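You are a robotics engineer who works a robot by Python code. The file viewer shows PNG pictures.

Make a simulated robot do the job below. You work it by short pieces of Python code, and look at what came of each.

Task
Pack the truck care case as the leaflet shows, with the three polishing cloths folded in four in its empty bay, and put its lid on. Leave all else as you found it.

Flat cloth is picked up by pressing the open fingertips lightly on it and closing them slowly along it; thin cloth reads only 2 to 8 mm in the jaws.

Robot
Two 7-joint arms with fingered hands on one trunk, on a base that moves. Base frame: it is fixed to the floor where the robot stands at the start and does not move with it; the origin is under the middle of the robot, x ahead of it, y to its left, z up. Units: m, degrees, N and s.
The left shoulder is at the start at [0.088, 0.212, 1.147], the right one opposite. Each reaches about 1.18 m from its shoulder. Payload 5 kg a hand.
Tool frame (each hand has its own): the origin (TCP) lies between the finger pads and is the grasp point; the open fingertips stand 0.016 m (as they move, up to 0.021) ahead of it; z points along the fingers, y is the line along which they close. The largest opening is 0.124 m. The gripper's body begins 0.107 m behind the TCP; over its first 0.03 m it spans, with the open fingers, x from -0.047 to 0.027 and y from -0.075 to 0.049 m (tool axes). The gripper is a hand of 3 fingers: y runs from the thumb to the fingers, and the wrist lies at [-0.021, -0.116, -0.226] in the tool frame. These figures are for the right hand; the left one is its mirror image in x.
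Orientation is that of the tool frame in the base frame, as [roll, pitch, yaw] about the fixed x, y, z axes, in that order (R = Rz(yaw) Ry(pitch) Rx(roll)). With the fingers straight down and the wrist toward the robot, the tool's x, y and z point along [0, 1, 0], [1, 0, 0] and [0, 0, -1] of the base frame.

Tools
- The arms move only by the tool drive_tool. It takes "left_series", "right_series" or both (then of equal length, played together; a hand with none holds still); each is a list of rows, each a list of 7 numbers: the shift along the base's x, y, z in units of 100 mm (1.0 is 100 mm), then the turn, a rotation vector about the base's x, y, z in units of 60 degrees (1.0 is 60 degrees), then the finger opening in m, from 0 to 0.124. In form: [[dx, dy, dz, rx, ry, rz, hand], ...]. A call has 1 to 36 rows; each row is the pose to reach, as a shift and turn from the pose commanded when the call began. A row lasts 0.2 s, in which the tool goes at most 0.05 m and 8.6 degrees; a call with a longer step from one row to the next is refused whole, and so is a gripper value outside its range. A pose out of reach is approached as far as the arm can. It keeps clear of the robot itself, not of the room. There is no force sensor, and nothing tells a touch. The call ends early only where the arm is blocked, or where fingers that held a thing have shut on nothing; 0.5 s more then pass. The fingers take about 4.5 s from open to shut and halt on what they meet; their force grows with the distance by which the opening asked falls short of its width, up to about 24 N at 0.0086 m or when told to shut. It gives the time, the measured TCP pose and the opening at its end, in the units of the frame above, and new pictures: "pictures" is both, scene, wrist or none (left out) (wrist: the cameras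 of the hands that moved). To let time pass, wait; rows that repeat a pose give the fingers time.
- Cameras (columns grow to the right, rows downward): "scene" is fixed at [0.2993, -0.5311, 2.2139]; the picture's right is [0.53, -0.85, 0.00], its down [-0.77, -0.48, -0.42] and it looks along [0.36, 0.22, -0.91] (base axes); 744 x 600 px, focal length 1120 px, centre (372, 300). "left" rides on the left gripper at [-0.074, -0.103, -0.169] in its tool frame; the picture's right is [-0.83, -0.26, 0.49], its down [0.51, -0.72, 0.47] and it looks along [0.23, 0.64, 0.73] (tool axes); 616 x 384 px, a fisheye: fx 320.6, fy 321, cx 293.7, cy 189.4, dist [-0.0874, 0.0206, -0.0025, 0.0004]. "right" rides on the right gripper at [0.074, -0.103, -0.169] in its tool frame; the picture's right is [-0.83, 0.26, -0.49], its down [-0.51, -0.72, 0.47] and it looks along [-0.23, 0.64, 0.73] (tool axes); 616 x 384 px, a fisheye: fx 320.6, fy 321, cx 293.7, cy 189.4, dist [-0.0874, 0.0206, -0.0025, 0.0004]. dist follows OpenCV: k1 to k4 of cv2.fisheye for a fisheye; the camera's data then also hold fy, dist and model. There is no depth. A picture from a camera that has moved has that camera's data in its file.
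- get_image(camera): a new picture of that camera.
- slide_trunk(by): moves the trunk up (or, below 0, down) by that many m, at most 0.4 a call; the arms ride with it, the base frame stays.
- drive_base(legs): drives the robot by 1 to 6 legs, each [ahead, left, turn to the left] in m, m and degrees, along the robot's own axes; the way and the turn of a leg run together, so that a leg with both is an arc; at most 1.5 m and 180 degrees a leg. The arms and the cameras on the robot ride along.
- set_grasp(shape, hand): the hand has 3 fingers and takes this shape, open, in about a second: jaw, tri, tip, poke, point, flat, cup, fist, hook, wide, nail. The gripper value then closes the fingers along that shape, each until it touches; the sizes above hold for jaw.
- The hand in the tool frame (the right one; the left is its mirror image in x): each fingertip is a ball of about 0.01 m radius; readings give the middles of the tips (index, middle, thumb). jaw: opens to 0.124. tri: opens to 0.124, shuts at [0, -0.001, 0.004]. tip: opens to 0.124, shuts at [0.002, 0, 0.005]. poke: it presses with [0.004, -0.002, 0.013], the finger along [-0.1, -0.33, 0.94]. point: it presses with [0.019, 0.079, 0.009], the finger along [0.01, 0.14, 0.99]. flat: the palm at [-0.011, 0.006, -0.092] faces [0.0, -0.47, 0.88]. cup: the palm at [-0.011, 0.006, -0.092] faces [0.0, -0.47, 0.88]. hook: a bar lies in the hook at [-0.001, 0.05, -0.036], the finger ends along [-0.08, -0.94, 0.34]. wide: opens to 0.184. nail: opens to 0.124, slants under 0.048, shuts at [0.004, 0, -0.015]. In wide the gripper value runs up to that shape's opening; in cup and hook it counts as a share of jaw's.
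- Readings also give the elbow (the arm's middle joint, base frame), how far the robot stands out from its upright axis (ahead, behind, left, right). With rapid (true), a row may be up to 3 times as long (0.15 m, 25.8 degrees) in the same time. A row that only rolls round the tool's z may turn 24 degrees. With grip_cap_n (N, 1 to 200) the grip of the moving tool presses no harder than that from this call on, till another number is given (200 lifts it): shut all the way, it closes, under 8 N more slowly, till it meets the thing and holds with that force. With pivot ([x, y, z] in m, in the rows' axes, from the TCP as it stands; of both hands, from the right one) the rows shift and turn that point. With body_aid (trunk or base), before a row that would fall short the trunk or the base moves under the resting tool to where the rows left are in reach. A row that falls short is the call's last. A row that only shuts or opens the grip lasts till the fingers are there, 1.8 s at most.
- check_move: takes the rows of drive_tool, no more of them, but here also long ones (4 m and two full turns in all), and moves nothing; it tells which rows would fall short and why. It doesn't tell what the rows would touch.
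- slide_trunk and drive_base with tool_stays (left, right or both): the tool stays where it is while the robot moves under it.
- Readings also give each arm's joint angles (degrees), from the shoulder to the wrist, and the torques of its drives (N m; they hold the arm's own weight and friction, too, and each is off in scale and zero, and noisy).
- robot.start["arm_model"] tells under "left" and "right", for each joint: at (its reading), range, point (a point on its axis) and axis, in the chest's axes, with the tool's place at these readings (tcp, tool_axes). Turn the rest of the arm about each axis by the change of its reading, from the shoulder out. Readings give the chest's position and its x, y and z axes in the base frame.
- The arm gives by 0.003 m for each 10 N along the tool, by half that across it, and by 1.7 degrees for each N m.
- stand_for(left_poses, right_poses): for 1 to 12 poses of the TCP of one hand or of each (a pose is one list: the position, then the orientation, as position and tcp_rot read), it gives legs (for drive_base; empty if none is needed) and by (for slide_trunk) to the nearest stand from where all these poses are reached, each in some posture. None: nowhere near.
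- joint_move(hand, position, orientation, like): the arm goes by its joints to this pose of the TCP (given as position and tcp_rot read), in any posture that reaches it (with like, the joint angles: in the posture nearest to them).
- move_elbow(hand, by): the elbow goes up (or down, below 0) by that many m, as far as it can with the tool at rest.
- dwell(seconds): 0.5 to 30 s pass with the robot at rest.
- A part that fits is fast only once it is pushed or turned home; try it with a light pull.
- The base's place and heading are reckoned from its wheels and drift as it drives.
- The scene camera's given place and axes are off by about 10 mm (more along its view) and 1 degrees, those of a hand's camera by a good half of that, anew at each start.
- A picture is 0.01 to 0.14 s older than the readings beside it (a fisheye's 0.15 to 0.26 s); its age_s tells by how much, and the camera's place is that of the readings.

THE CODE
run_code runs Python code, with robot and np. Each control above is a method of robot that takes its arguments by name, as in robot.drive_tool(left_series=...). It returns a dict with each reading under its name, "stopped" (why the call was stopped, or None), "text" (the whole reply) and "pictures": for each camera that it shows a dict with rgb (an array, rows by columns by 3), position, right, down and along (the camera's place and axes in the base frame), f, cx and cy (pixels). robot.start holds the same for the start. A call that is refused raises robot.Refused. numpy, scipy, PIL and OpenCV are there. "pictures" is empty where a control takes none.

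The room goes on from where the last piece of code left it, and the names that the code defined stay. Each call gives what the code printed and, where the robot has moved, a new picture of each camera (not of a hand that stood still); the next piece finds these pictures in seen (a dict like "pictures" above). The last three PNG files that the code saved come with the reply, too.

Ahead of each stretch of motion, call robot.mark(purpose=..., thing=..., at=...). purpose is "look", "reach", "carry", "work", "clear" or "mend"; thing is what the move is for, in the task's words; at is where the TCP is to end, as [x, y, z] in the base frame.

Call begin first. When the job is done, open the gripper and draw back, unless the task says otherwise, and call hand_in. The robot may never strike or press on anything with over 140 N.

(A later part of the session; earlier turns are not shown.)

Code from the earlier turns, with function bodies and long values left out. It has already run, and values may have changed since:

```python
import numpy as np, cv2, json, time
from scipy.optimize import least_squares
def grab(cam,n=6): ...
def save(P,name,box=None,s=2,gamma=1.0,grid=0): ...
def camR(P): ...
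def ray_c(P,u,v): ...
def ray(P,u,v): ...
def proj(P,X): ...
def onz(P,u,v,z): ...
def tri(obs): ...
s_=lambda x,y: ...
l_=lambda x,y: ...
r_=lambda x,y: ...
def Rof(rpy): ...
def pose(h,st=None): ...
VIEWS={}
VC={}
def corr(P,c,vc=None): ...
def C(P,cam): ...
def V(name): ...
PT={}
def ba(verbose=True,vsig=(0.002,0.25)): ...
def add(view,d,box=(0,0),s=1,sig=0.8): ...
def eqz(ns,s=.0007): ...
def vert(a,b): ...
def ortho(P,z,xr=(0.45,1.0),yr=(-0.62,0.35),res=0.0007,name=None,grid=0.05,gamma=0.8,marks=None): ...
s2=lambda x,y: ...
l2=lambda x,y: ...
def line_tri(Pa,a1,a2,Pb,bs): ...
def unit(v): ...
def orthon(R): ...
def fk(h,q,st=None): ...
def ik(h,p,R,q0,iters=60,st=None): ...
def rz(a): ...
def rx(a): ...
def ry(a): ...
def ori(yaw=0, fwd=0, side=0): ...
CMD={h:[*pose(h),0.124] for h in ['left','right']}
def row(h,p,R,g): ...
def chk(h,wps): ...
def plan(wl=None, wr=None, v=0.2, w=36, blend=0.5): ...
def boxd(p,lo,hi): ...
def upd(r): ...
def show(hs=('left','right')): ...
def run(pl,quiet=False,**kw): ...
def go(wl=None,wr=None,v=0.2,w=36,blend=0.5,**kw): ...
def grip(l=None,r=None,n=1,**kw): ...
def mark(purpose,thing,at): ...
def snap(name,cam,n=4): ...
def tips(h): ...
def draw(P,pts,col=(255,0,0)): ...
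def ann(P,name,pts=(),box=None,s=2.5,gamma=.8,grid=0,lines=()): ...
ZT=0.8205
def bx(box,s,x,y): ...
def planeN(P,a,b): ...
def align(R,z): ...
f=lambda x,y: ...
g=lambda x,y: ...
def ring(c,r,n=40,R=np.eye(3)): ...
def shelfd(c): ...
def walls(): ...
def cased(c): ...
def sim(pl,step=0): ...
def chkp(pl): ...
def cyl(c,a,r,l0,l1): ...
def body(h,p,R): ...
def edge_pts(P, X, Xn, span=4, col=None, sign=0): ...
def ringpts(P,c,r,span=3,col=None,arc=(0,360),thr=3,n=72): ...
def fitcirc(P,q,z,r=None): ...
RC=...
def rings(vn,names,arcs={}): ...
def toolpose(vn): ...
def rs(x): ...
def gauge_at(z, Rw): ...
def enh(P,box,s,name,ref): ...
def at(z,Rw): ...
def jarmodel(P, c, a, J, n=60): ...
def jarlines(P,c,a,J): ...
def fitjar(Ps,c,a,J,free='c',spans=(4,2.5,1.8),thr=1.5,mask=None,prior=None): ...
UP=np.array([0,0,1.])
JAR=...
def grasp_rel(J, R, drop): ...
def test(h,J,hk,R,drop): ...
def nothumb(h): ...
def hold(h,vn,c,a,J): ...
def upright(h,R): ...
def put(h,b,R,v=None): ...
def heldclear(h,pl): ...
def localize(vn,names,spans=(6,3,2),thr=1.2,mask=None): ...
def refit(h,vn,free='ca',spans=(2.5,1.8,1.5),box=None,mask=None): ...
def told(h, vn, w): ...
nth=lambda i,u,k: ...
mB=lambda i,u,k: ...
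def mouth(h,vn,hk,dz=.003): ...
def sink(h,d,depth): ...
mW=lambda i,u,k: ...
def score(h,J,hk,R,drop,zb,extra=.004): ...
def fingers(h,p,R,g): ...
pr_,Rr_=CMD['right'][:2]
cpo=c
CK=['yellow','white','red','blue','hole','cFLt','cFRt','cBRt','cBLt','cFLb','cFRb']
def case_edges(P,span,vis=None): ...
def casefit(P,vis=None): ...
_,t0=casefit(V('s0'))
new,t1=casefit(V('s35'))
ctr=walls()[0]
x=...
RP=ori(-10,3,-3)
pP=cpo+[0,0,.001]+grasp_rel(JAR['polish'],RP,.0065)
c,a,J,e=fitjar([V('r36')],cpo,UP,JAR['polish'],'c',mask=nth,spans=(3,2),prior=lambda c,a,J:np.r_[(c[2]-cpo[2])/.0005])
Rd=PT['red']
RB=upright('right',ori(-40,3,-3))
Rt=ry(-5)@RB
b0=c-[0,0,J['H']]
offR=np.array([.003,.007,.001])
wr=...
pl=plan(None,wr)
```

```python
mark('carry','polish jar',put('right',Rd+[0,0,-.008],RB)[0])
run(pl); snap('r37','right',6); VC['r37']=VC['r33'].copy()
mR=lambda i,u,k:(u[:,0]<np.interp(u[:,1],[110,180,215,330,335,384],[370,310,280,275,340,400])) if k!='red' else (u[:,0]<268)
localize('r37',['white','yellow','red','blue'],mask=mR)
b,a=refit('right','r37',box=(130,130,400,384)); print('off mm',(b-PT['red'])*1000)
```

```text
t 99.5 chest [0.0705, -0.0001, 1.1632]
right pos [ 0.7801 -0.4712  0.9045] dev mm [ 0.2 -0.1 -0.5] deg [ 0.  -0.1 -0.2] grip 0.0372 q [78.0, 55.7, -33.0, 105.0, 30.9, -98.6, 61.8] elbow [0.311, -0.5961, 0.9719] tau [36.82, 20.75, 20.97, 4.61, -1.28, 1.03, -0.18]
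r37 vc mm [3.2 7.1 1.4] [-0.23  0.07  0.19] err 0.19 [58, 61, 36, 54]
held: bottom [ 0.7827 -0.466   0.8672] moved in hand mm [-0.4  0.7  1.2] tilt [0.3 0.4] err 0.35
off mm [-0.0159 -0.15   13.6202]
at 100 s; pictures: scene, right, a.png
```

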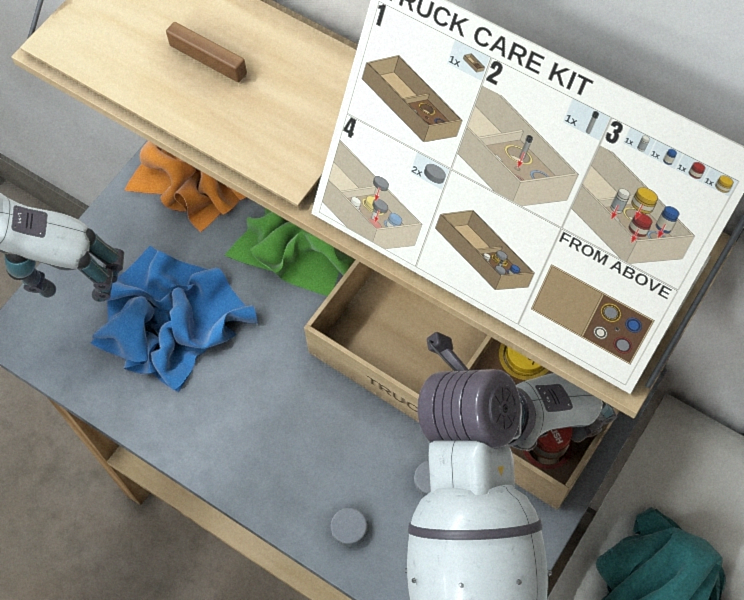

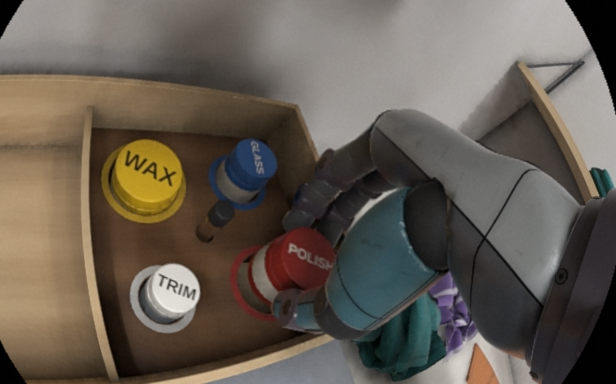

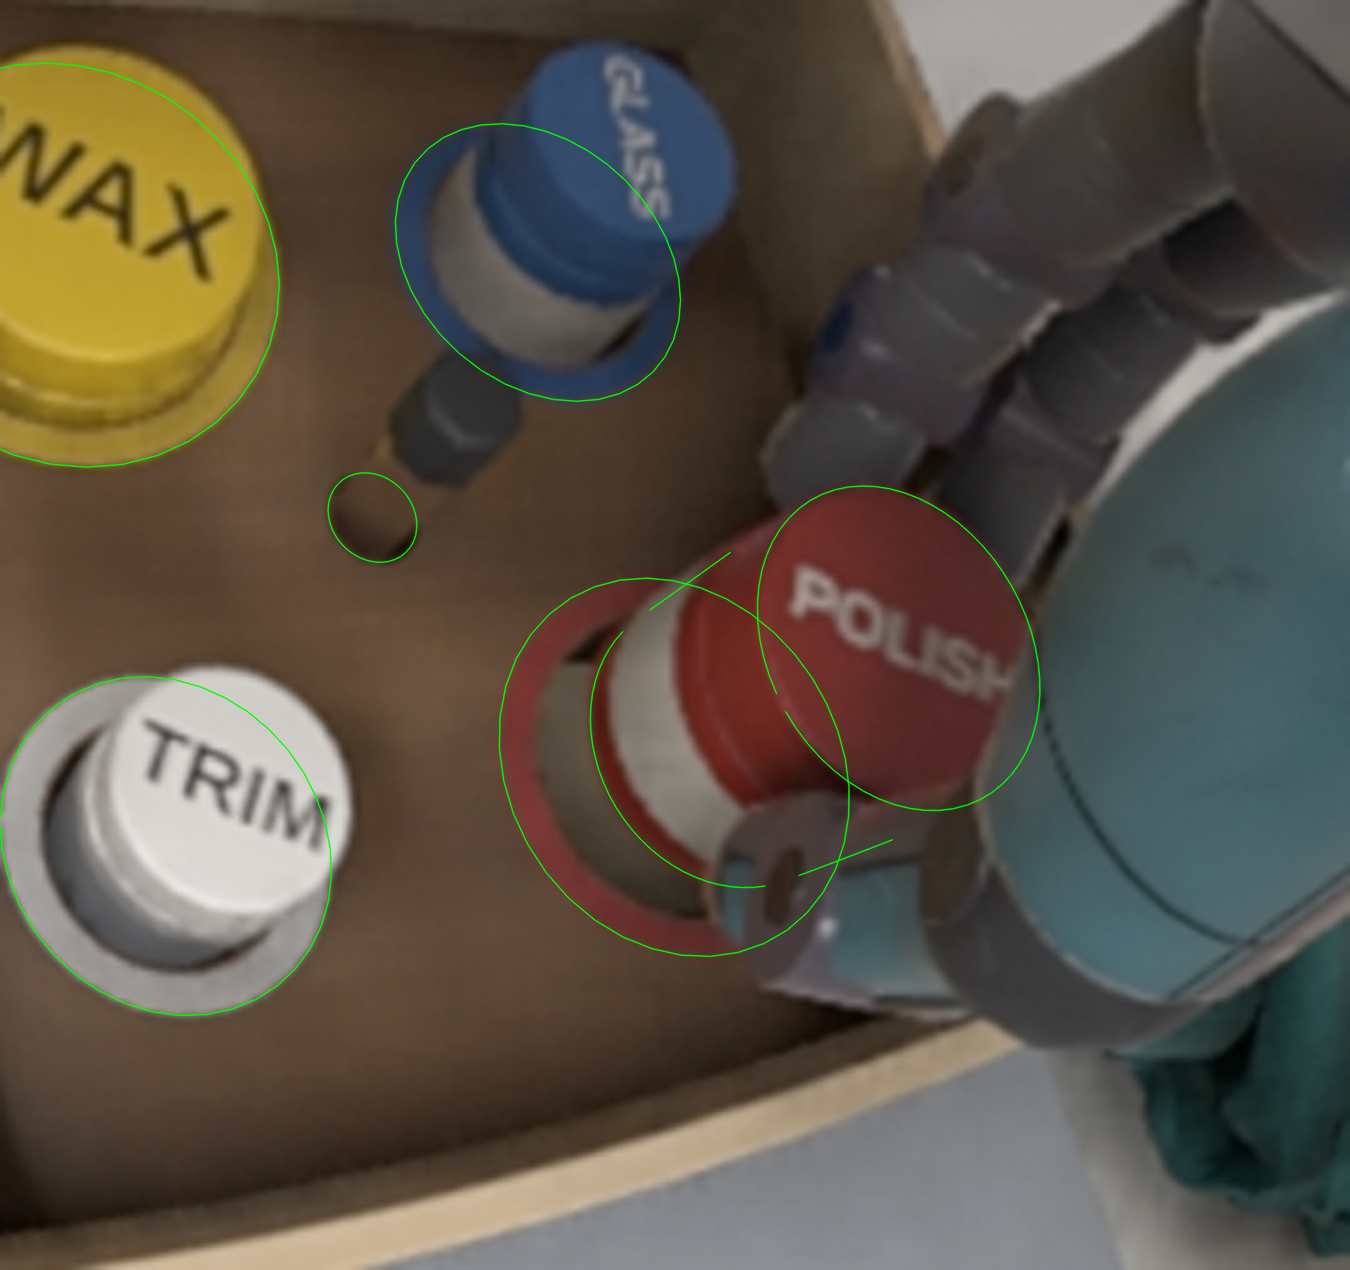

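```python
go(None,[(CMD['right'][0]+[0,0,-.021],None,0.,.03)],blend=.2)
snap('r38','right',6); VC['r38']=VC['r37'].copy()
localize('r38',['white','yellow','red','blue'],spans=(3,2),mask=mR)
b,a=refit('right','r38',box=(130,130,400,384),mask=lambda i,u,k:nth(i,u,k)&(k!=1)); print('off mm',(b-PT['red'])*1000)
```

```text
t 100.8 chest [0.0698, 0.0008, 1.1627]
right pos [ 0.7804 -0.4696  0.8847] dev mm [0.5 1.5 0.7] deg [-0.3 -0.3  0.1] grip 0.0371 q [76.9, 56.1, -34.4, 105.0, 30.3, -96.6, 63.1] elbow [0.306, -0.598, 0.9689] tau [34.86, 23.07, 20.77, 2.8, -1.68, 0.34, -0.14]
r38 vc mm [3.9 7.1 2. ] [-0.14  0.14  0.21] err 0.19 [59, 57, 28, 49]
held: bottom [ 0.7819 -0.4596  0.8514] moved in hand mm [-1.3  3.6  3.6] tilt [ 0.8 -0.7] err 0.31
off mm [-0.8241  6.2638 -2.1096]
at 101 s; pictures: scene, right, a.png
```

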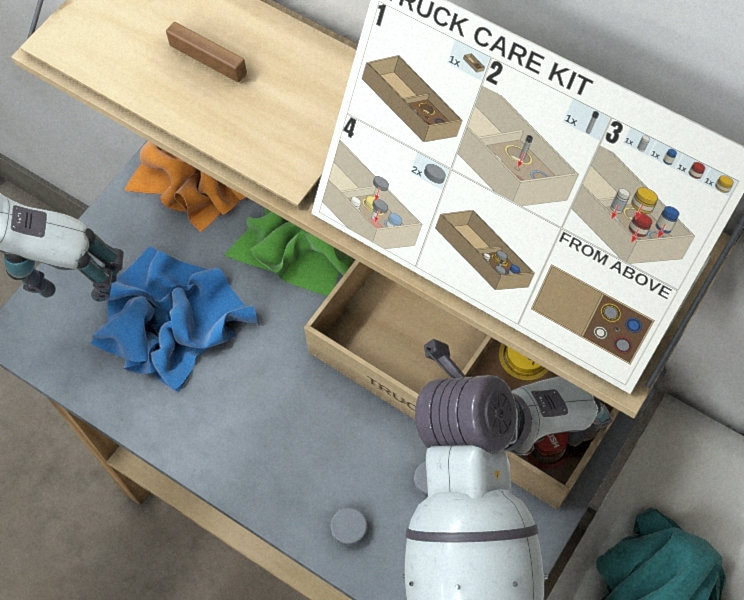

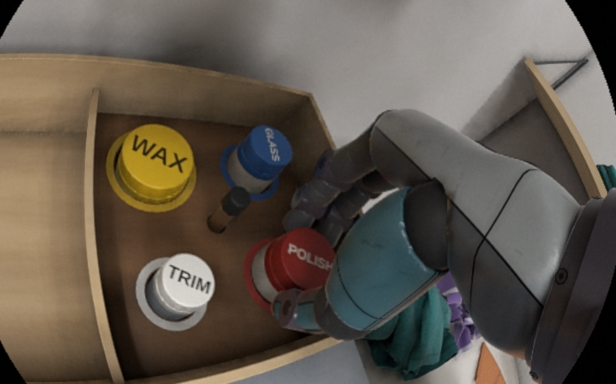

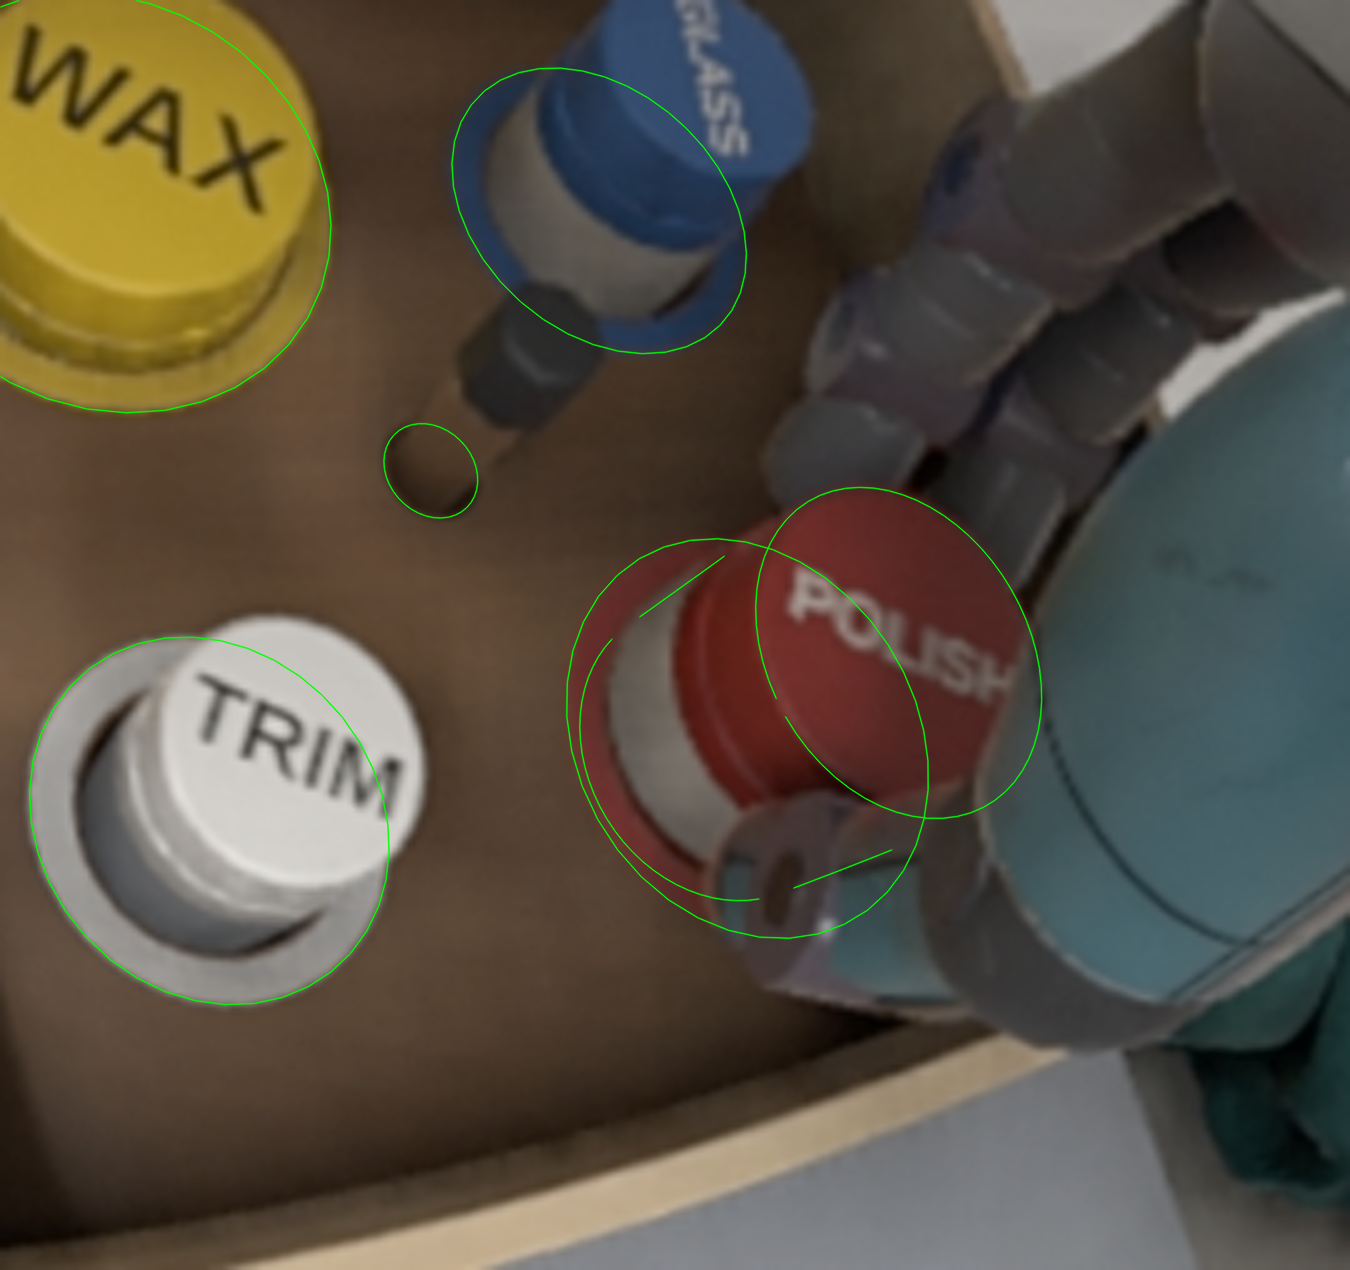

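```python
pr_,Rr_=CMD['right'][:2]
mark('clear','polish jar',pr_+[0,0,.05])
run({'right':[(pr_+[0,.002,.001],Rr_,.047)]*3})
snap('r39','right',6); VC['r39']=VC['r38'].copy()
localize('r39',['white','yellow','red','blue'],spans=(3,2),mask=mR)
P=V('r39'); c0=np.r_[PT['red'][:2],.8735]
c,a,J,e=fitjar([P],c0,UP,JAR['polish'],'c',mask=lambda i,u,k:nth(i,u,k)&(k==0),spans=(4,2.5),prior=lambda c,a,J:(c-c0)[:2]/.001); print(c,e)
ann(P,'a.png',box=(130,130,400,384),s=4,lines=jarlines(P,c,a,J)[:1])
```

```text
t 101.9 chest [0.0698, 0.0005, 1.1627]
right pos [ 0.7796 -0.4682  0.8844] dev mm [-0.3  0.9 -0.6] deg [-0.1 -0.2 -0.1] grip 0.0442 q [76.9, 56.0, -34.3, 105.0, 30.4, -96.9, 63.2] elbow [0.3061, -0.5971, 0.9681] tau [36.67, 23.22, 21.43, 3.25, -1.94, 0.52, -0.2]
r39 vc mm [4.1 6.9 0.1] [-0.23  0.21  0.18] err 0.18 [58, 57, 26, 49]
[ 0.7826 -0.4658  0.8741] 0.18947918477062808
at 102 s; pictures: scene, right, a.png
```

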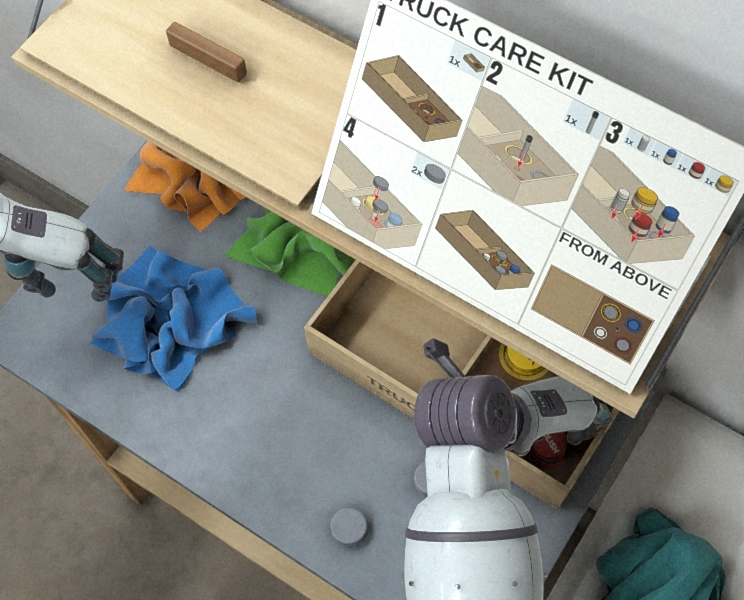

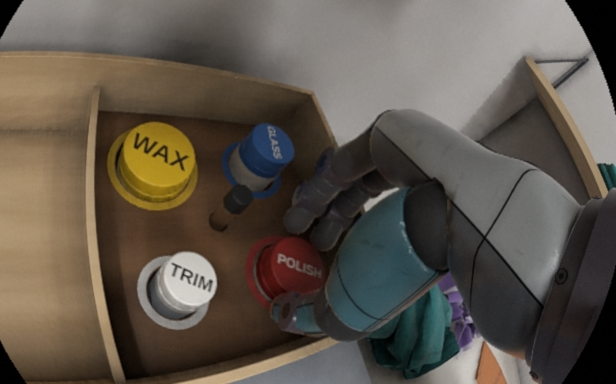

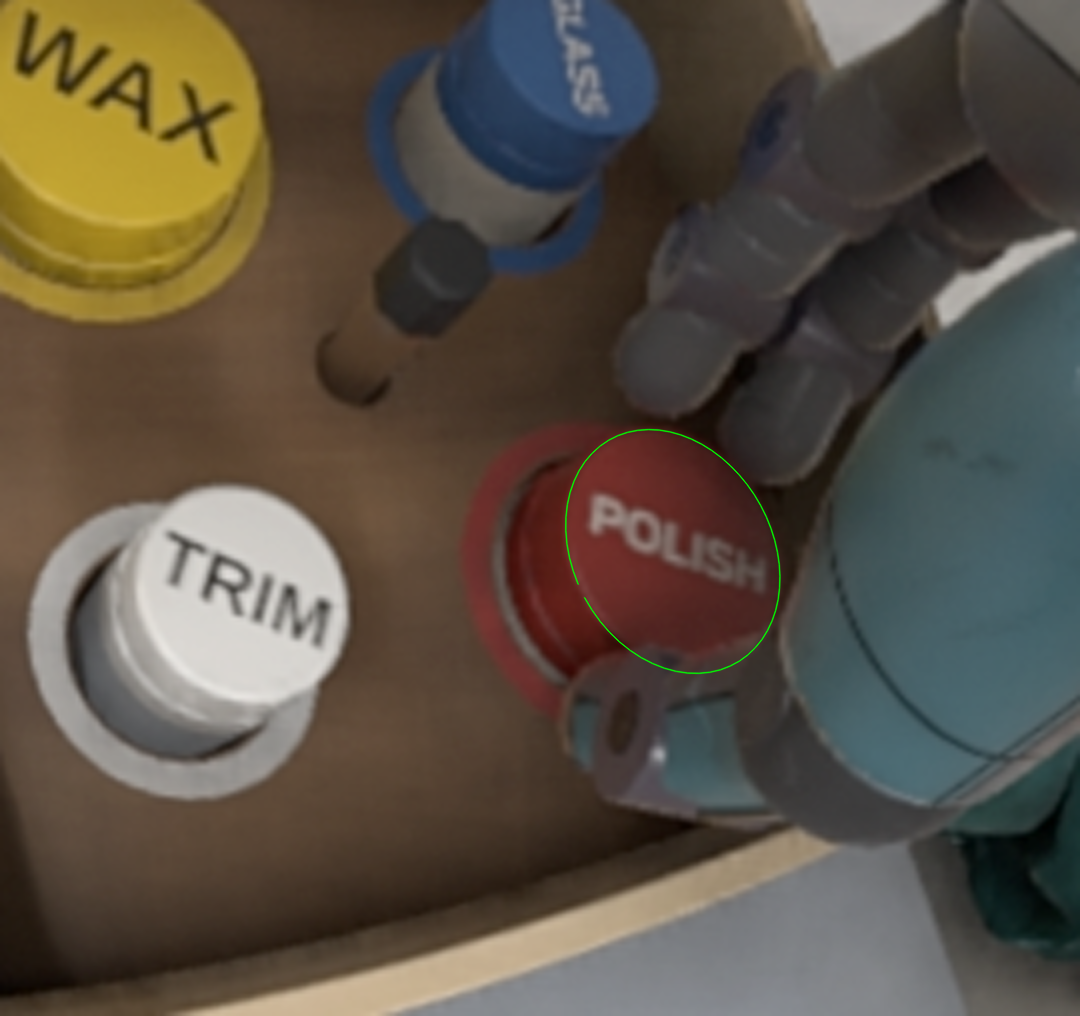

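```python
offR=np.array([.003,.006,.001])
RPd=ori(-55,0,7); Jp=JAR['pad']=dict(rt=.0225,rb=.0225,H=.016,cap=0.)
pP=JAR['pad1']['c']-offR+grasp_rel(Jp,RPd,.004)
pr_,Rr_=CMD['right'][:2]
pl=plan(None,[(pr_+[0,.002,.05],ry(-3)@Rr_,.047,.08),([.71,-.41,.94],ori(-50,2,5),.056,.15),(pP+[-.005,0,.075],RPd,.058),(pP+[0,0,.035],None,None,.1)]); sim(pl); chkp(pl)
mark('reach','first pad',pP)
run(pl); snap('r40','right')
c,a,J,e=fitjar([V('r40')],JAR['pad1']['c']-offR,UP,Jp,'c',mask=nth,spans=(5,3,2),thr=.8,prior=lambda c,a,J:np.r_[(c[2]-J['H']-ZT)/.001]); print(c,e); cpd=c
ann(V('r40'),'a.png',list(tips('right')),box=(180,170,400,370),s=5,lines=jarlines(V('r40'),c,a,J))
```

```text
right 13 rows; clear shelf 0.027 case 0.047 fingers-case -0.004 table 0.105; ik err 0.0002; max dq 9 [  71.   59.  -37.  125.   33. -109.   96.]
 hands apart: min 0.325 at row 12, end 0.325
every row is in reach
right 
t 104.9 chest [0.0704, 0.0, 1.163]
right pos [ 0.67   -0.3646  0.8707] dev mm [-0.7  0.1 -0.6] deg [-0.2  0.1  0.1] grip 0.0561 q [71.7, 58.7, -37.0, 125.2, 33.5, -109.4, 95.9] elbow [0.277, -0.6089, 0.9619] tau [29.71, 20.81, 19.61, 3.7, -1.19, 0.51, -0.23]
[ 0.6703 -0.3669  0.8337] 0.35622735926256327
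at 105 s; pictures: scene, right, a.png
```

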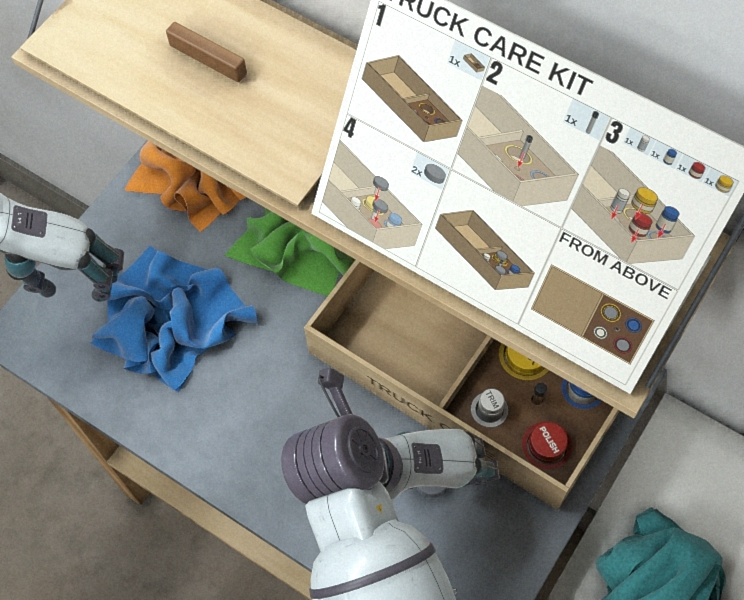

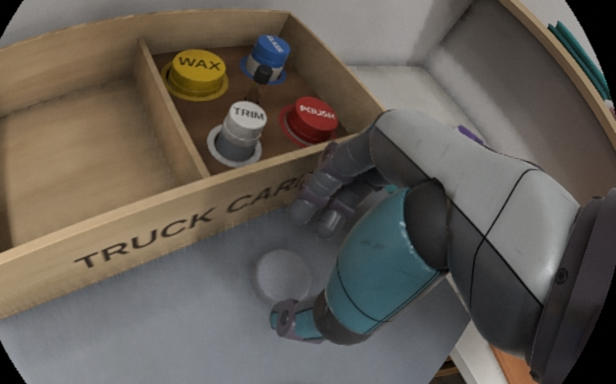

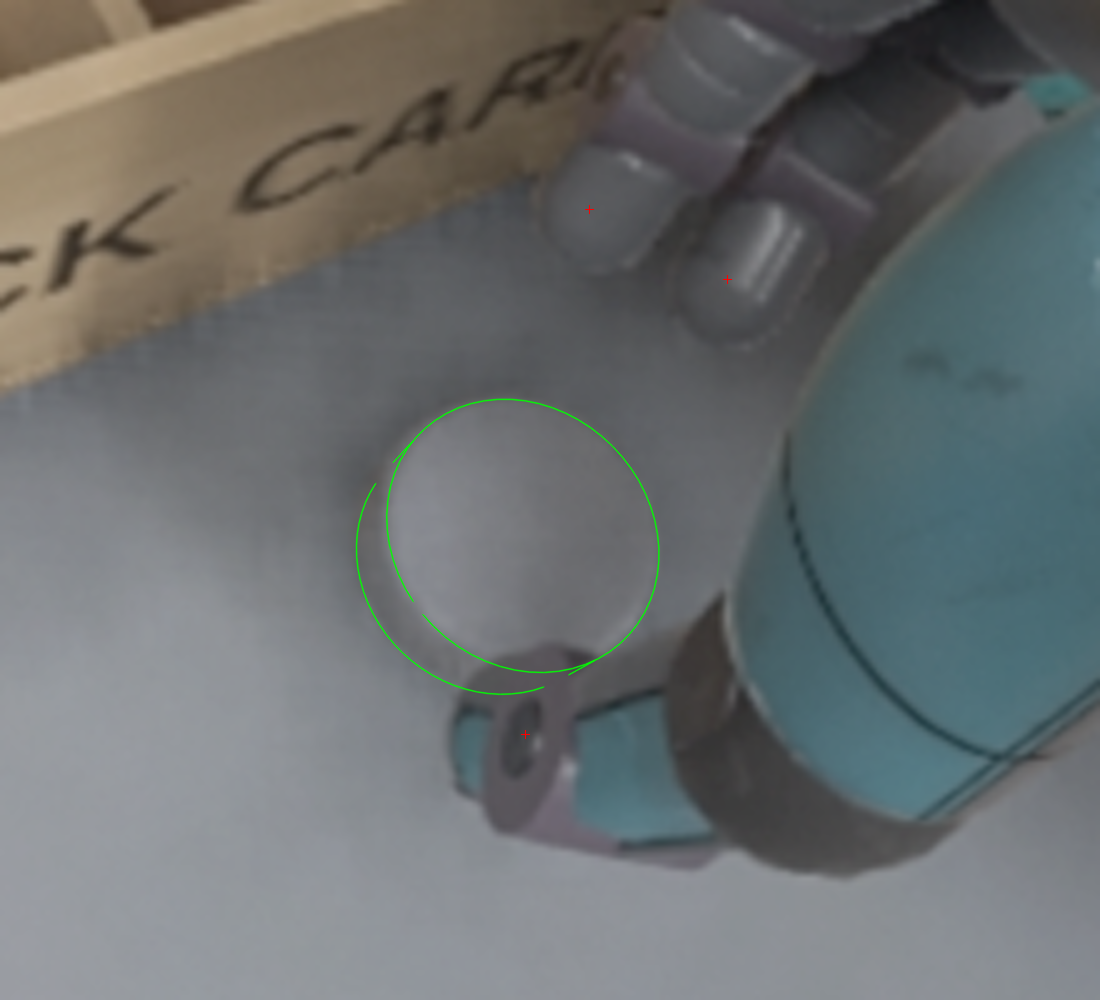

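```python
VC['r40']=VC['r37'].copy(); localize('r40',['white','yellow','red'],spans=(4,2.5,2),mask=lambda i,u,k:(u[:,1]<np.interp(u[:,0],[200,330],[175,138])))
p_,R_=toolpose('r40'); off=p_-pose('right')[0]; print('offset',off)
ct=JAR['pad1']['c']-off; print(ct,cpd)
pP=np.r_[(ct[:2]+cpd[:2])/2,ct[2]]+grasp_rel(Jp,RPd,.0045)
go(None,[(pP+[0,0,.012],None,.057,.08),(pP,None,.055,.04)],blend=.3)
grip(r=0.,n=2,grip_cap_n=7)
snap('r41','right'); print(tips('right'))
ann(V('r41'),'a.png',list(tips('right')),box=(180,170,400,370),s=5,gamma=.6)
```

```text
r40 vc mm [3.  5.8 1.9] [0.05 0.06 0.37] err 0.11 [39, 46, 39]
offset [0.0035 0.006  0.0018]
[ 0.6716 -0.3658  0.8348] [ 0.6703 -0.3669  0.8337]
t 106.3 chest [0.0696, 0.0005, 1.1631]
right pos [ 0.6697 -0.3663  0.8384] dev mm [ 0.2 -1.   3.4] deg [-0.6 -0.2  0.1] grip 0.0554 q [68.6, 58.7, -38.0, 124.5, 30.4, -106.5, 96.7] elbow [0.2671, -0.609, 0.9519] tau [25.13, 19.19, 14.73, 3.4, -0.12, 0.09, -0.29]
t 109.0 chest [0.0698, 0.0001, 1.163]
right pos [ 0.6696 -0.3668  0.838 ] dev mm [ 0.1 -1.5  3. ] deg [-0.6 -0.2  0. ] grip 0.0379 q [68.6, 58.7, -38.0, 124.5, 30.5, -106.5, 96.7] elbow [0.2661, -0.6088, 0.9519] tau [25.53, 19.22, 14.8, 3.91, 0.02, 0.49, -0.37]
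[[ 0.6946 -0.3818  0.8347]
 [ 0.6755 -0.3952  0.8328]
 [ 0.6532 -0.3427  0.8345]]
at 109 s; pictures: scene, right, a.png
```

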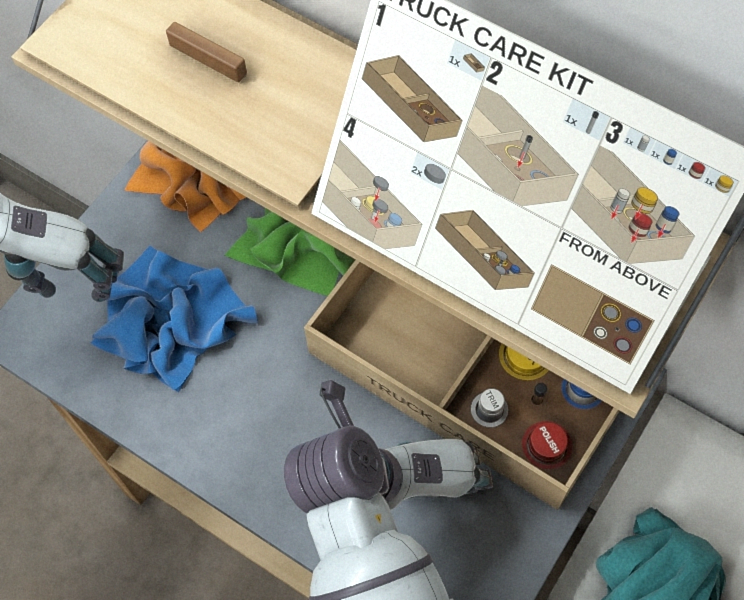

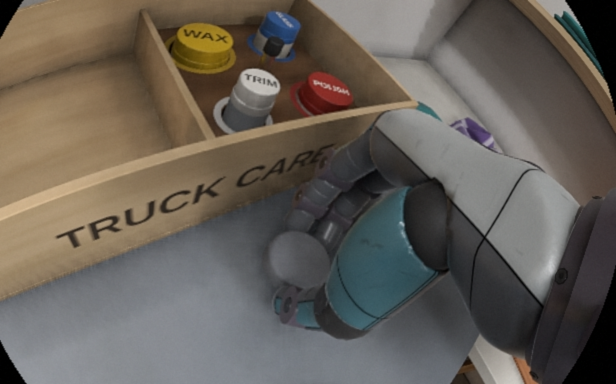

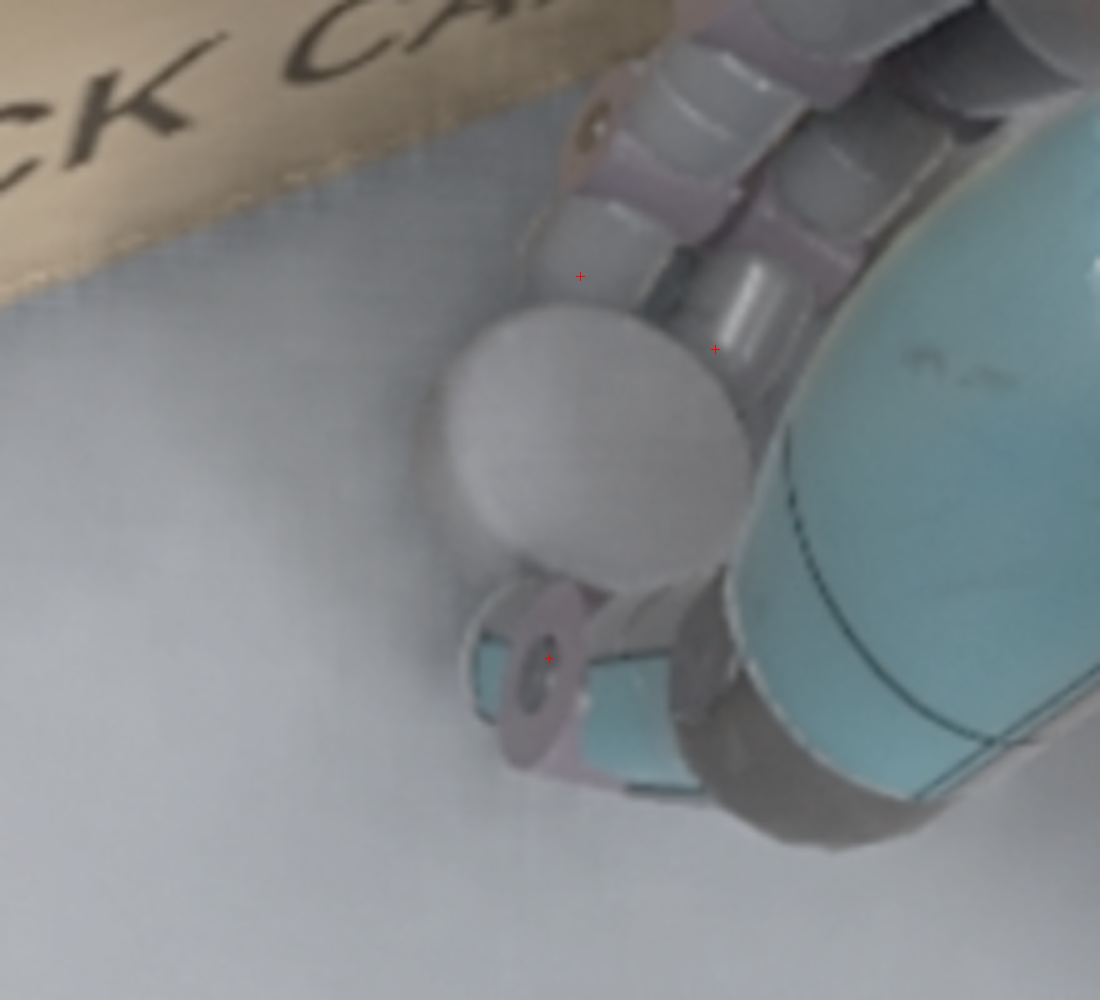

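```python
mark('carry','first pad',[.875,-.39,.89])
p=CMD['right'][0]
try: run({'right':[(p+[0,0,d],CMD['right'][1],0.) for d in [.004,.01,.02,.03]]})
finally:
    snap('r42','right'); print(tips('right'))
    ann(V('r42'),'a.png',list(tips('right')),box=(180,170,400,370),s=5,gamma=.6)
```

```text
t 110.3 chest [0.0701, 0.0001, 1.1631]
right pos [ 0.6687 -0.3649  0.8646] dev mm [-0.8  0.4 -0.4] deg [-0.2  0.1  0.1] grip 0.0325 q [71.1, 58.9, -37.2, 125.2, 33.1, -108.7, 96.2] elbow [0.2741, -0.61, 0.961] tau [30.2, 20.26, 19.26, 3.29, -1.19, 0.33, -0.34]
[[ 0.6954 -0.3785  0.8619]
 [ 0.6727 -0.3915  0.8583]
 [ 0.6519 -0.3415  0.8608]]
at 110 s; pictures: scene, right, a.png
```

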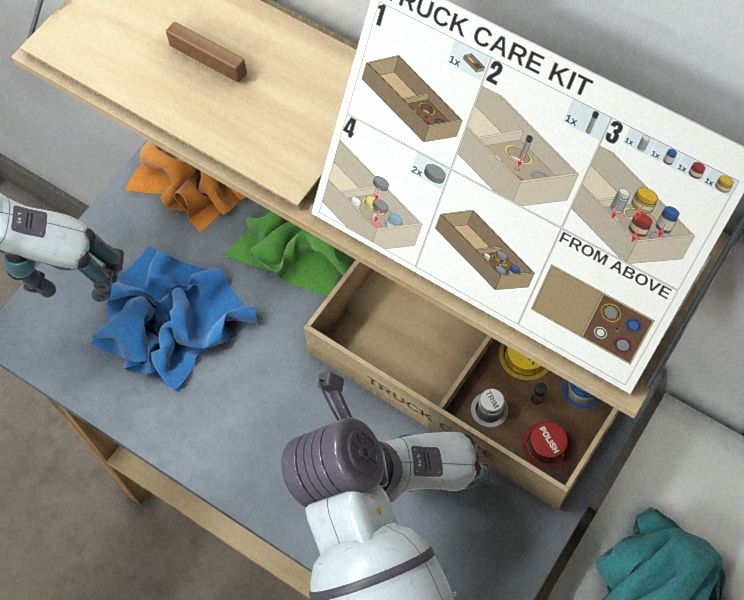

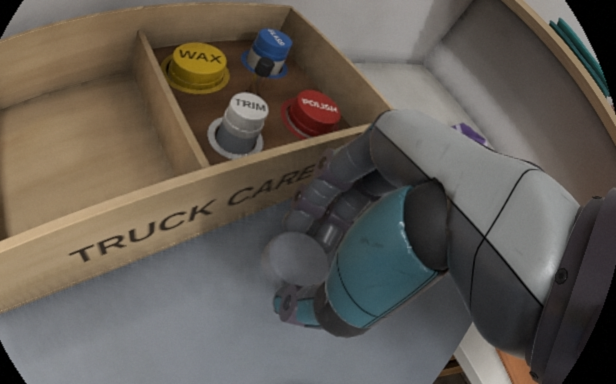

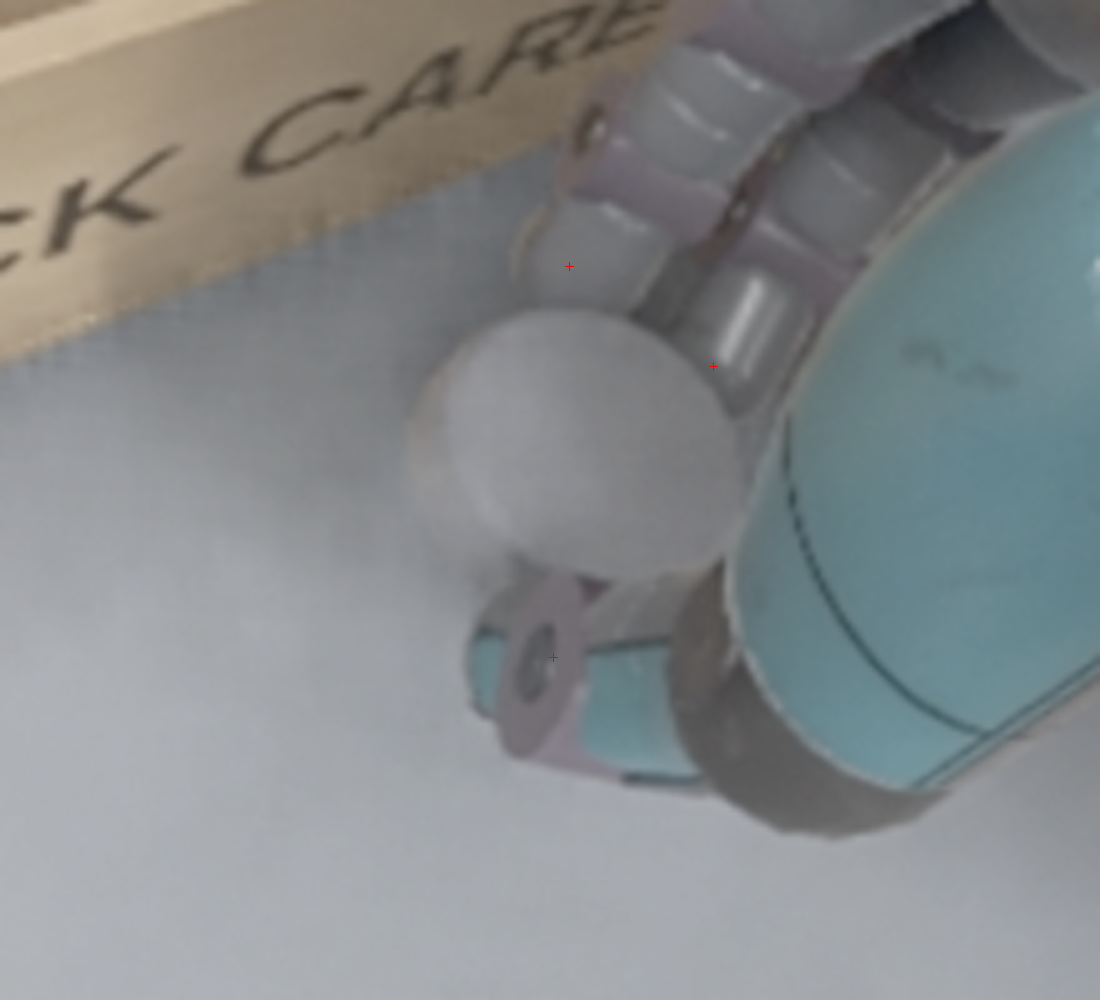

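```python
time.sleep(1.5); snap('r43','right',6)
P=V('r43'); p,R=toolpose('r43')
c0=tips('right').mean(0)+R@np.array([0,-.009,0])
c,a,J,e=fitjar([P],c0,UP,Jp,'ca',mask=nth,spans=(6,4,2.5,2),thr=.5); print(c,a,e,R.T@(c-p))
enh(P,(240,200,360,320),8,'b.png',(260,225,335,290))
ann(P,'a.png',list(tips('right')),box=(240,200,360,320),s=8,gamma=.6,lines=jarlines(P,c,a,J))
print(np.abs(VIEWS['r43'][1]['rgb'].astype(int)-VIEWS['r42'][1]['rgb'])[225:290,260:335].mean())
```

```text
[ 0.6699 -0.3609  0.8691] [ 0.0791 -0.1491  0.9856] 0.5356179117021524 [ 0.0038 -0.0026 -0.0041]
0.9776410256410256
at 110 s; pictures: b.png, a.png
```

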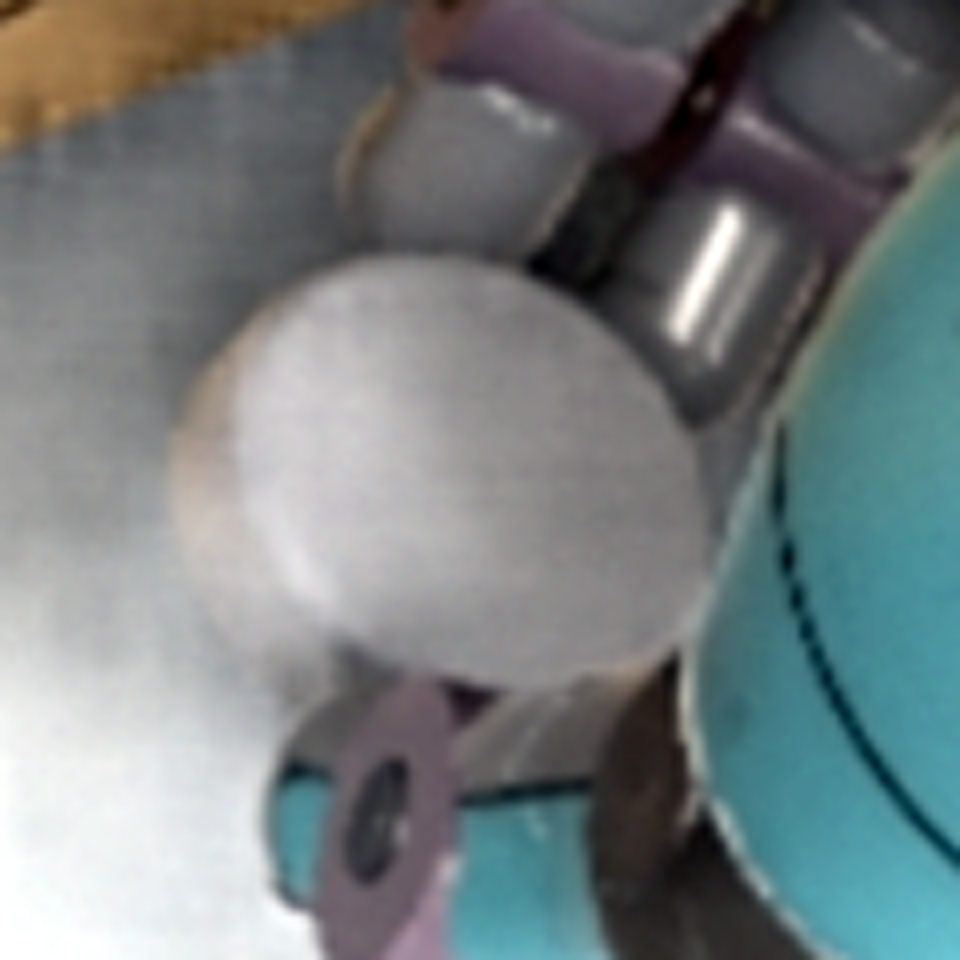

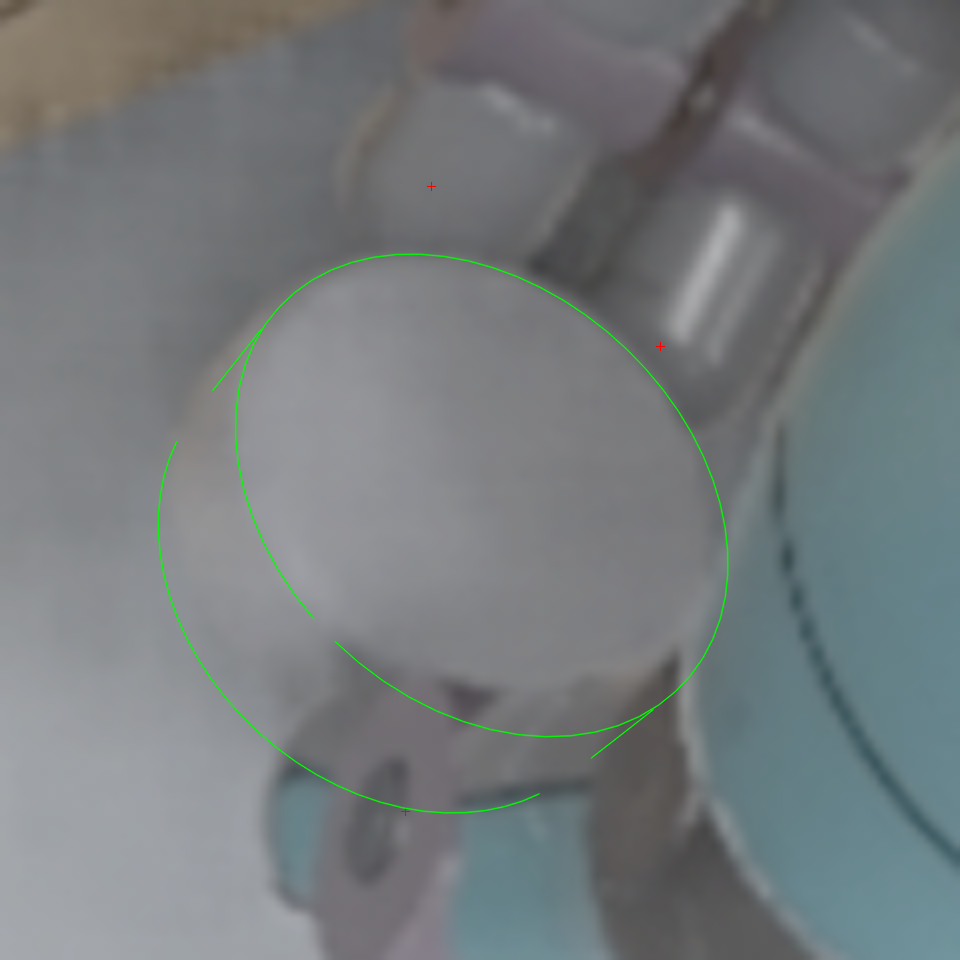

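```python
mP=lambda i,u,k:(u[:,1]<np.interp(u[:,0],[260,278,282,325,328],[290,288,270,268,200]))
c,a,J,e=fitjar([P],c0,UP,Jp,'ca',mask=mP,spans=(5,3,2),thr=.5,prior=lambda c,a,J:np.r_[(c-c0)/.002,a[:2]/.05]); print(c,a,e,R.T@(c-p),c0)
ann(P,'a.png',list(tips('right')),box=(240,200,360,320),s=8,gamma=.6,lines=jarlines(P,c,a,J))
hold('right','r43',c,a,Jp)
WT=np.r_[PT['yellow'][:2],.8712]; offR=np.array([.003,.006,.0015])
RB=ry(-7)@RPd; Rt=ry(-10)@RPd; b0=c-a*.016
wr=[put('right',b0+[0,0,.05],CMD['right'][1],.12),put('right',[.72,-.37,.921],ry(-4)@RPd,.15),put('right',[.80,-.375,.915],Rt,.15),put('right',WT-offR+[-.015,.003,.03],Rt,.12),put('right',WT-offR+[0,0,.014],RB,.06)]
pl=plan(None,wr); sim(pl); heldclear('right',pl); chkp(pl)
for zb in (.874,): 
    w=put('right',WT+[0,0,.003],RB); cf,rf=fingers('right',w[0],w[1],.048); print('walls',(cased(cf)-rf).min())
```

```text
[ 0.6715 -0.3663  0.8605] [ 0.0788 -0.0994  0.9919] 0.3527365118963832 [0.001  0.0027 0.0042] [ 0.6682 -0.3632  0.8603]
right 14 rows; clear shelf -0.004 case 0.049 fingers-case 0.017 table 0.103; ik err 0.0001; max dq 4 [ 86.  46. -41.  97.  25. -96.  84.]
 hands apart: min 0.325 at row 0, end 0.384
 held clear of walls 0.009, of gauge 0.016
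every row is in reach
right 
walls 0.008580228142045334
at 110 s; pictures: scene, a.png
```

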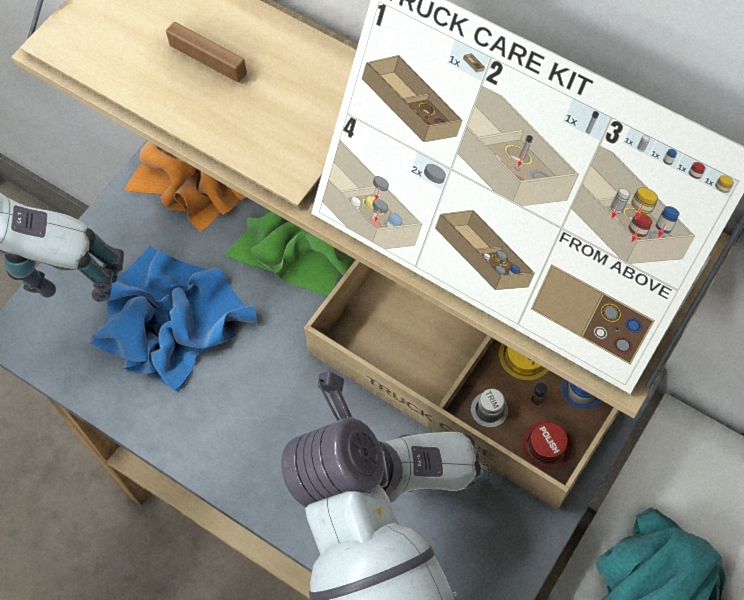

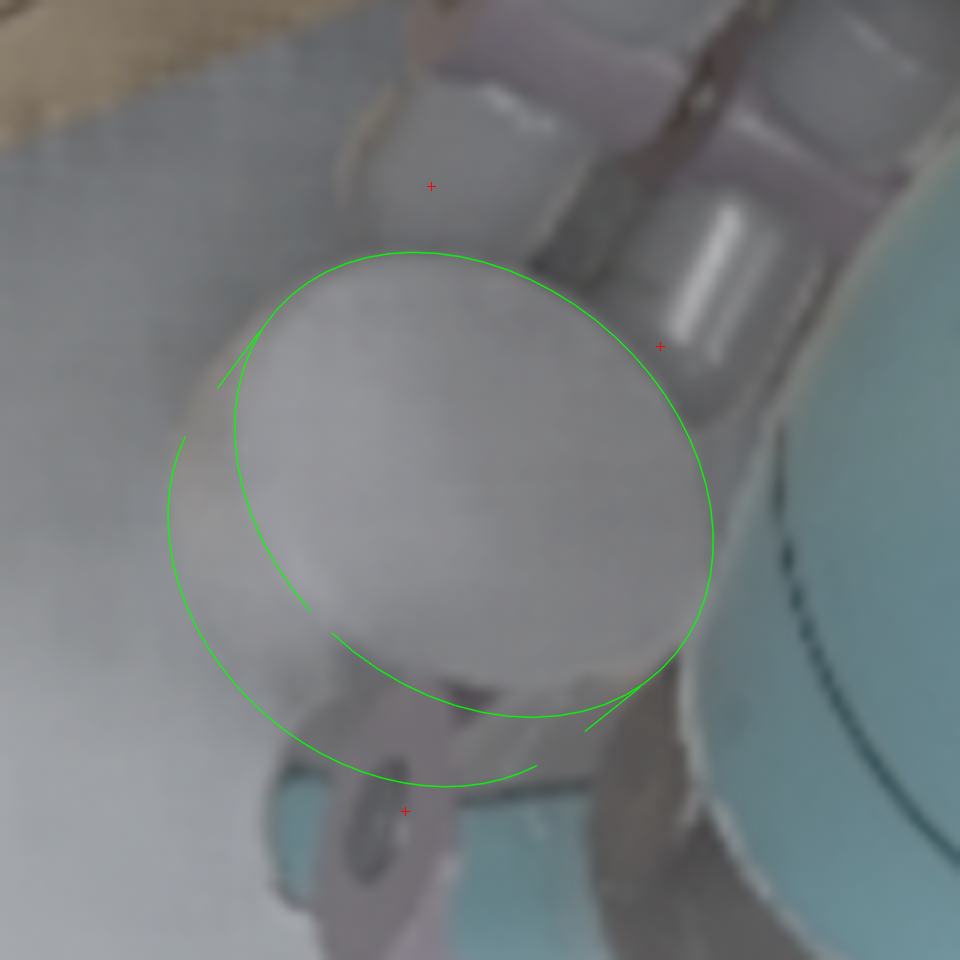

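```python
RB=ry(-7)@upright('right',RPd); Rt=ry(-12)@upright('right',RPd)
wr=[put('right',b0+[0,0,.05],CMD['right'][1],.12),put('right',[.72,-.37,.924],ry(-6)@RPd,.15),put('right',[.80,-.372,.917],Rt,.15),put('right',WT-offR+[-.015,.005,.03],Rt,.12),put('right',WT-offR+[0,0,.012],RB,.06)]
pl=plan(None,wr); sim(pl); heldclear('right',pl)
w=put('right',WT+[0,0,.003],RB); cf,rf=fingers('right',w[0],w[1],.048); print('walls',(cased(cf)-rf).min())
```

```text
right 14 rows; clear shelf 0.021 case 0.049 fingers-case 0.019 table 0.103; ik err 0.0001; max dq 6 [ 85.  47. -44. 100.  17. -96.  87.]
 hands apart: min 0.325 at row 0, end 0.353
 held clear of walls 0.011, of gauge 0.018
walls 0.005542431049404835
at 110 s; pictures: none, as the robot has not moved
```

```python
run(pl); snap('r44','right',6); VC['r44']=VC['r40'].copy()
localize('r44',['white','yellow'],spans=(5,3,2),mask=lambda i,u,k:(u[:,0]<275)|(u[:,1]>335))
b,a=refit('right','r44',box=(170,170,400,384),mask=mP); print('off mm',(b-WT)*1000)
```

```text
t 113.3 chest [0.0706, 0.0001, 1.1628]
right pos [ 0.8702 -0.3888  0.9013] dev mm [-0.4 -0.2  0.4] deg [0.2 0.1 0.1] grip 0.0333 q [84.7, 46.6, -43.9, 100.2, 17.6, -95.9, 87.0] elbow [0.376, -0.542, 0.9578] tau [41.8, 14.05, 20.3, 5.1, -1.35, 0.77, -0.28]
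r44 vc mm [2.6 7.1 1. ] [-0.02 -0.01  0.35] err 0.11 [29, 23]
held: bottom [ 0.8788 -0.3823  0.8831] moved in hand mm [0.8 0.6 0. ] tilt [-2.5 -0.7] err 0.37
off mm [-0.304   2.0512 11.854 ]
at 113 s; pictures: scene, right, a.png
```

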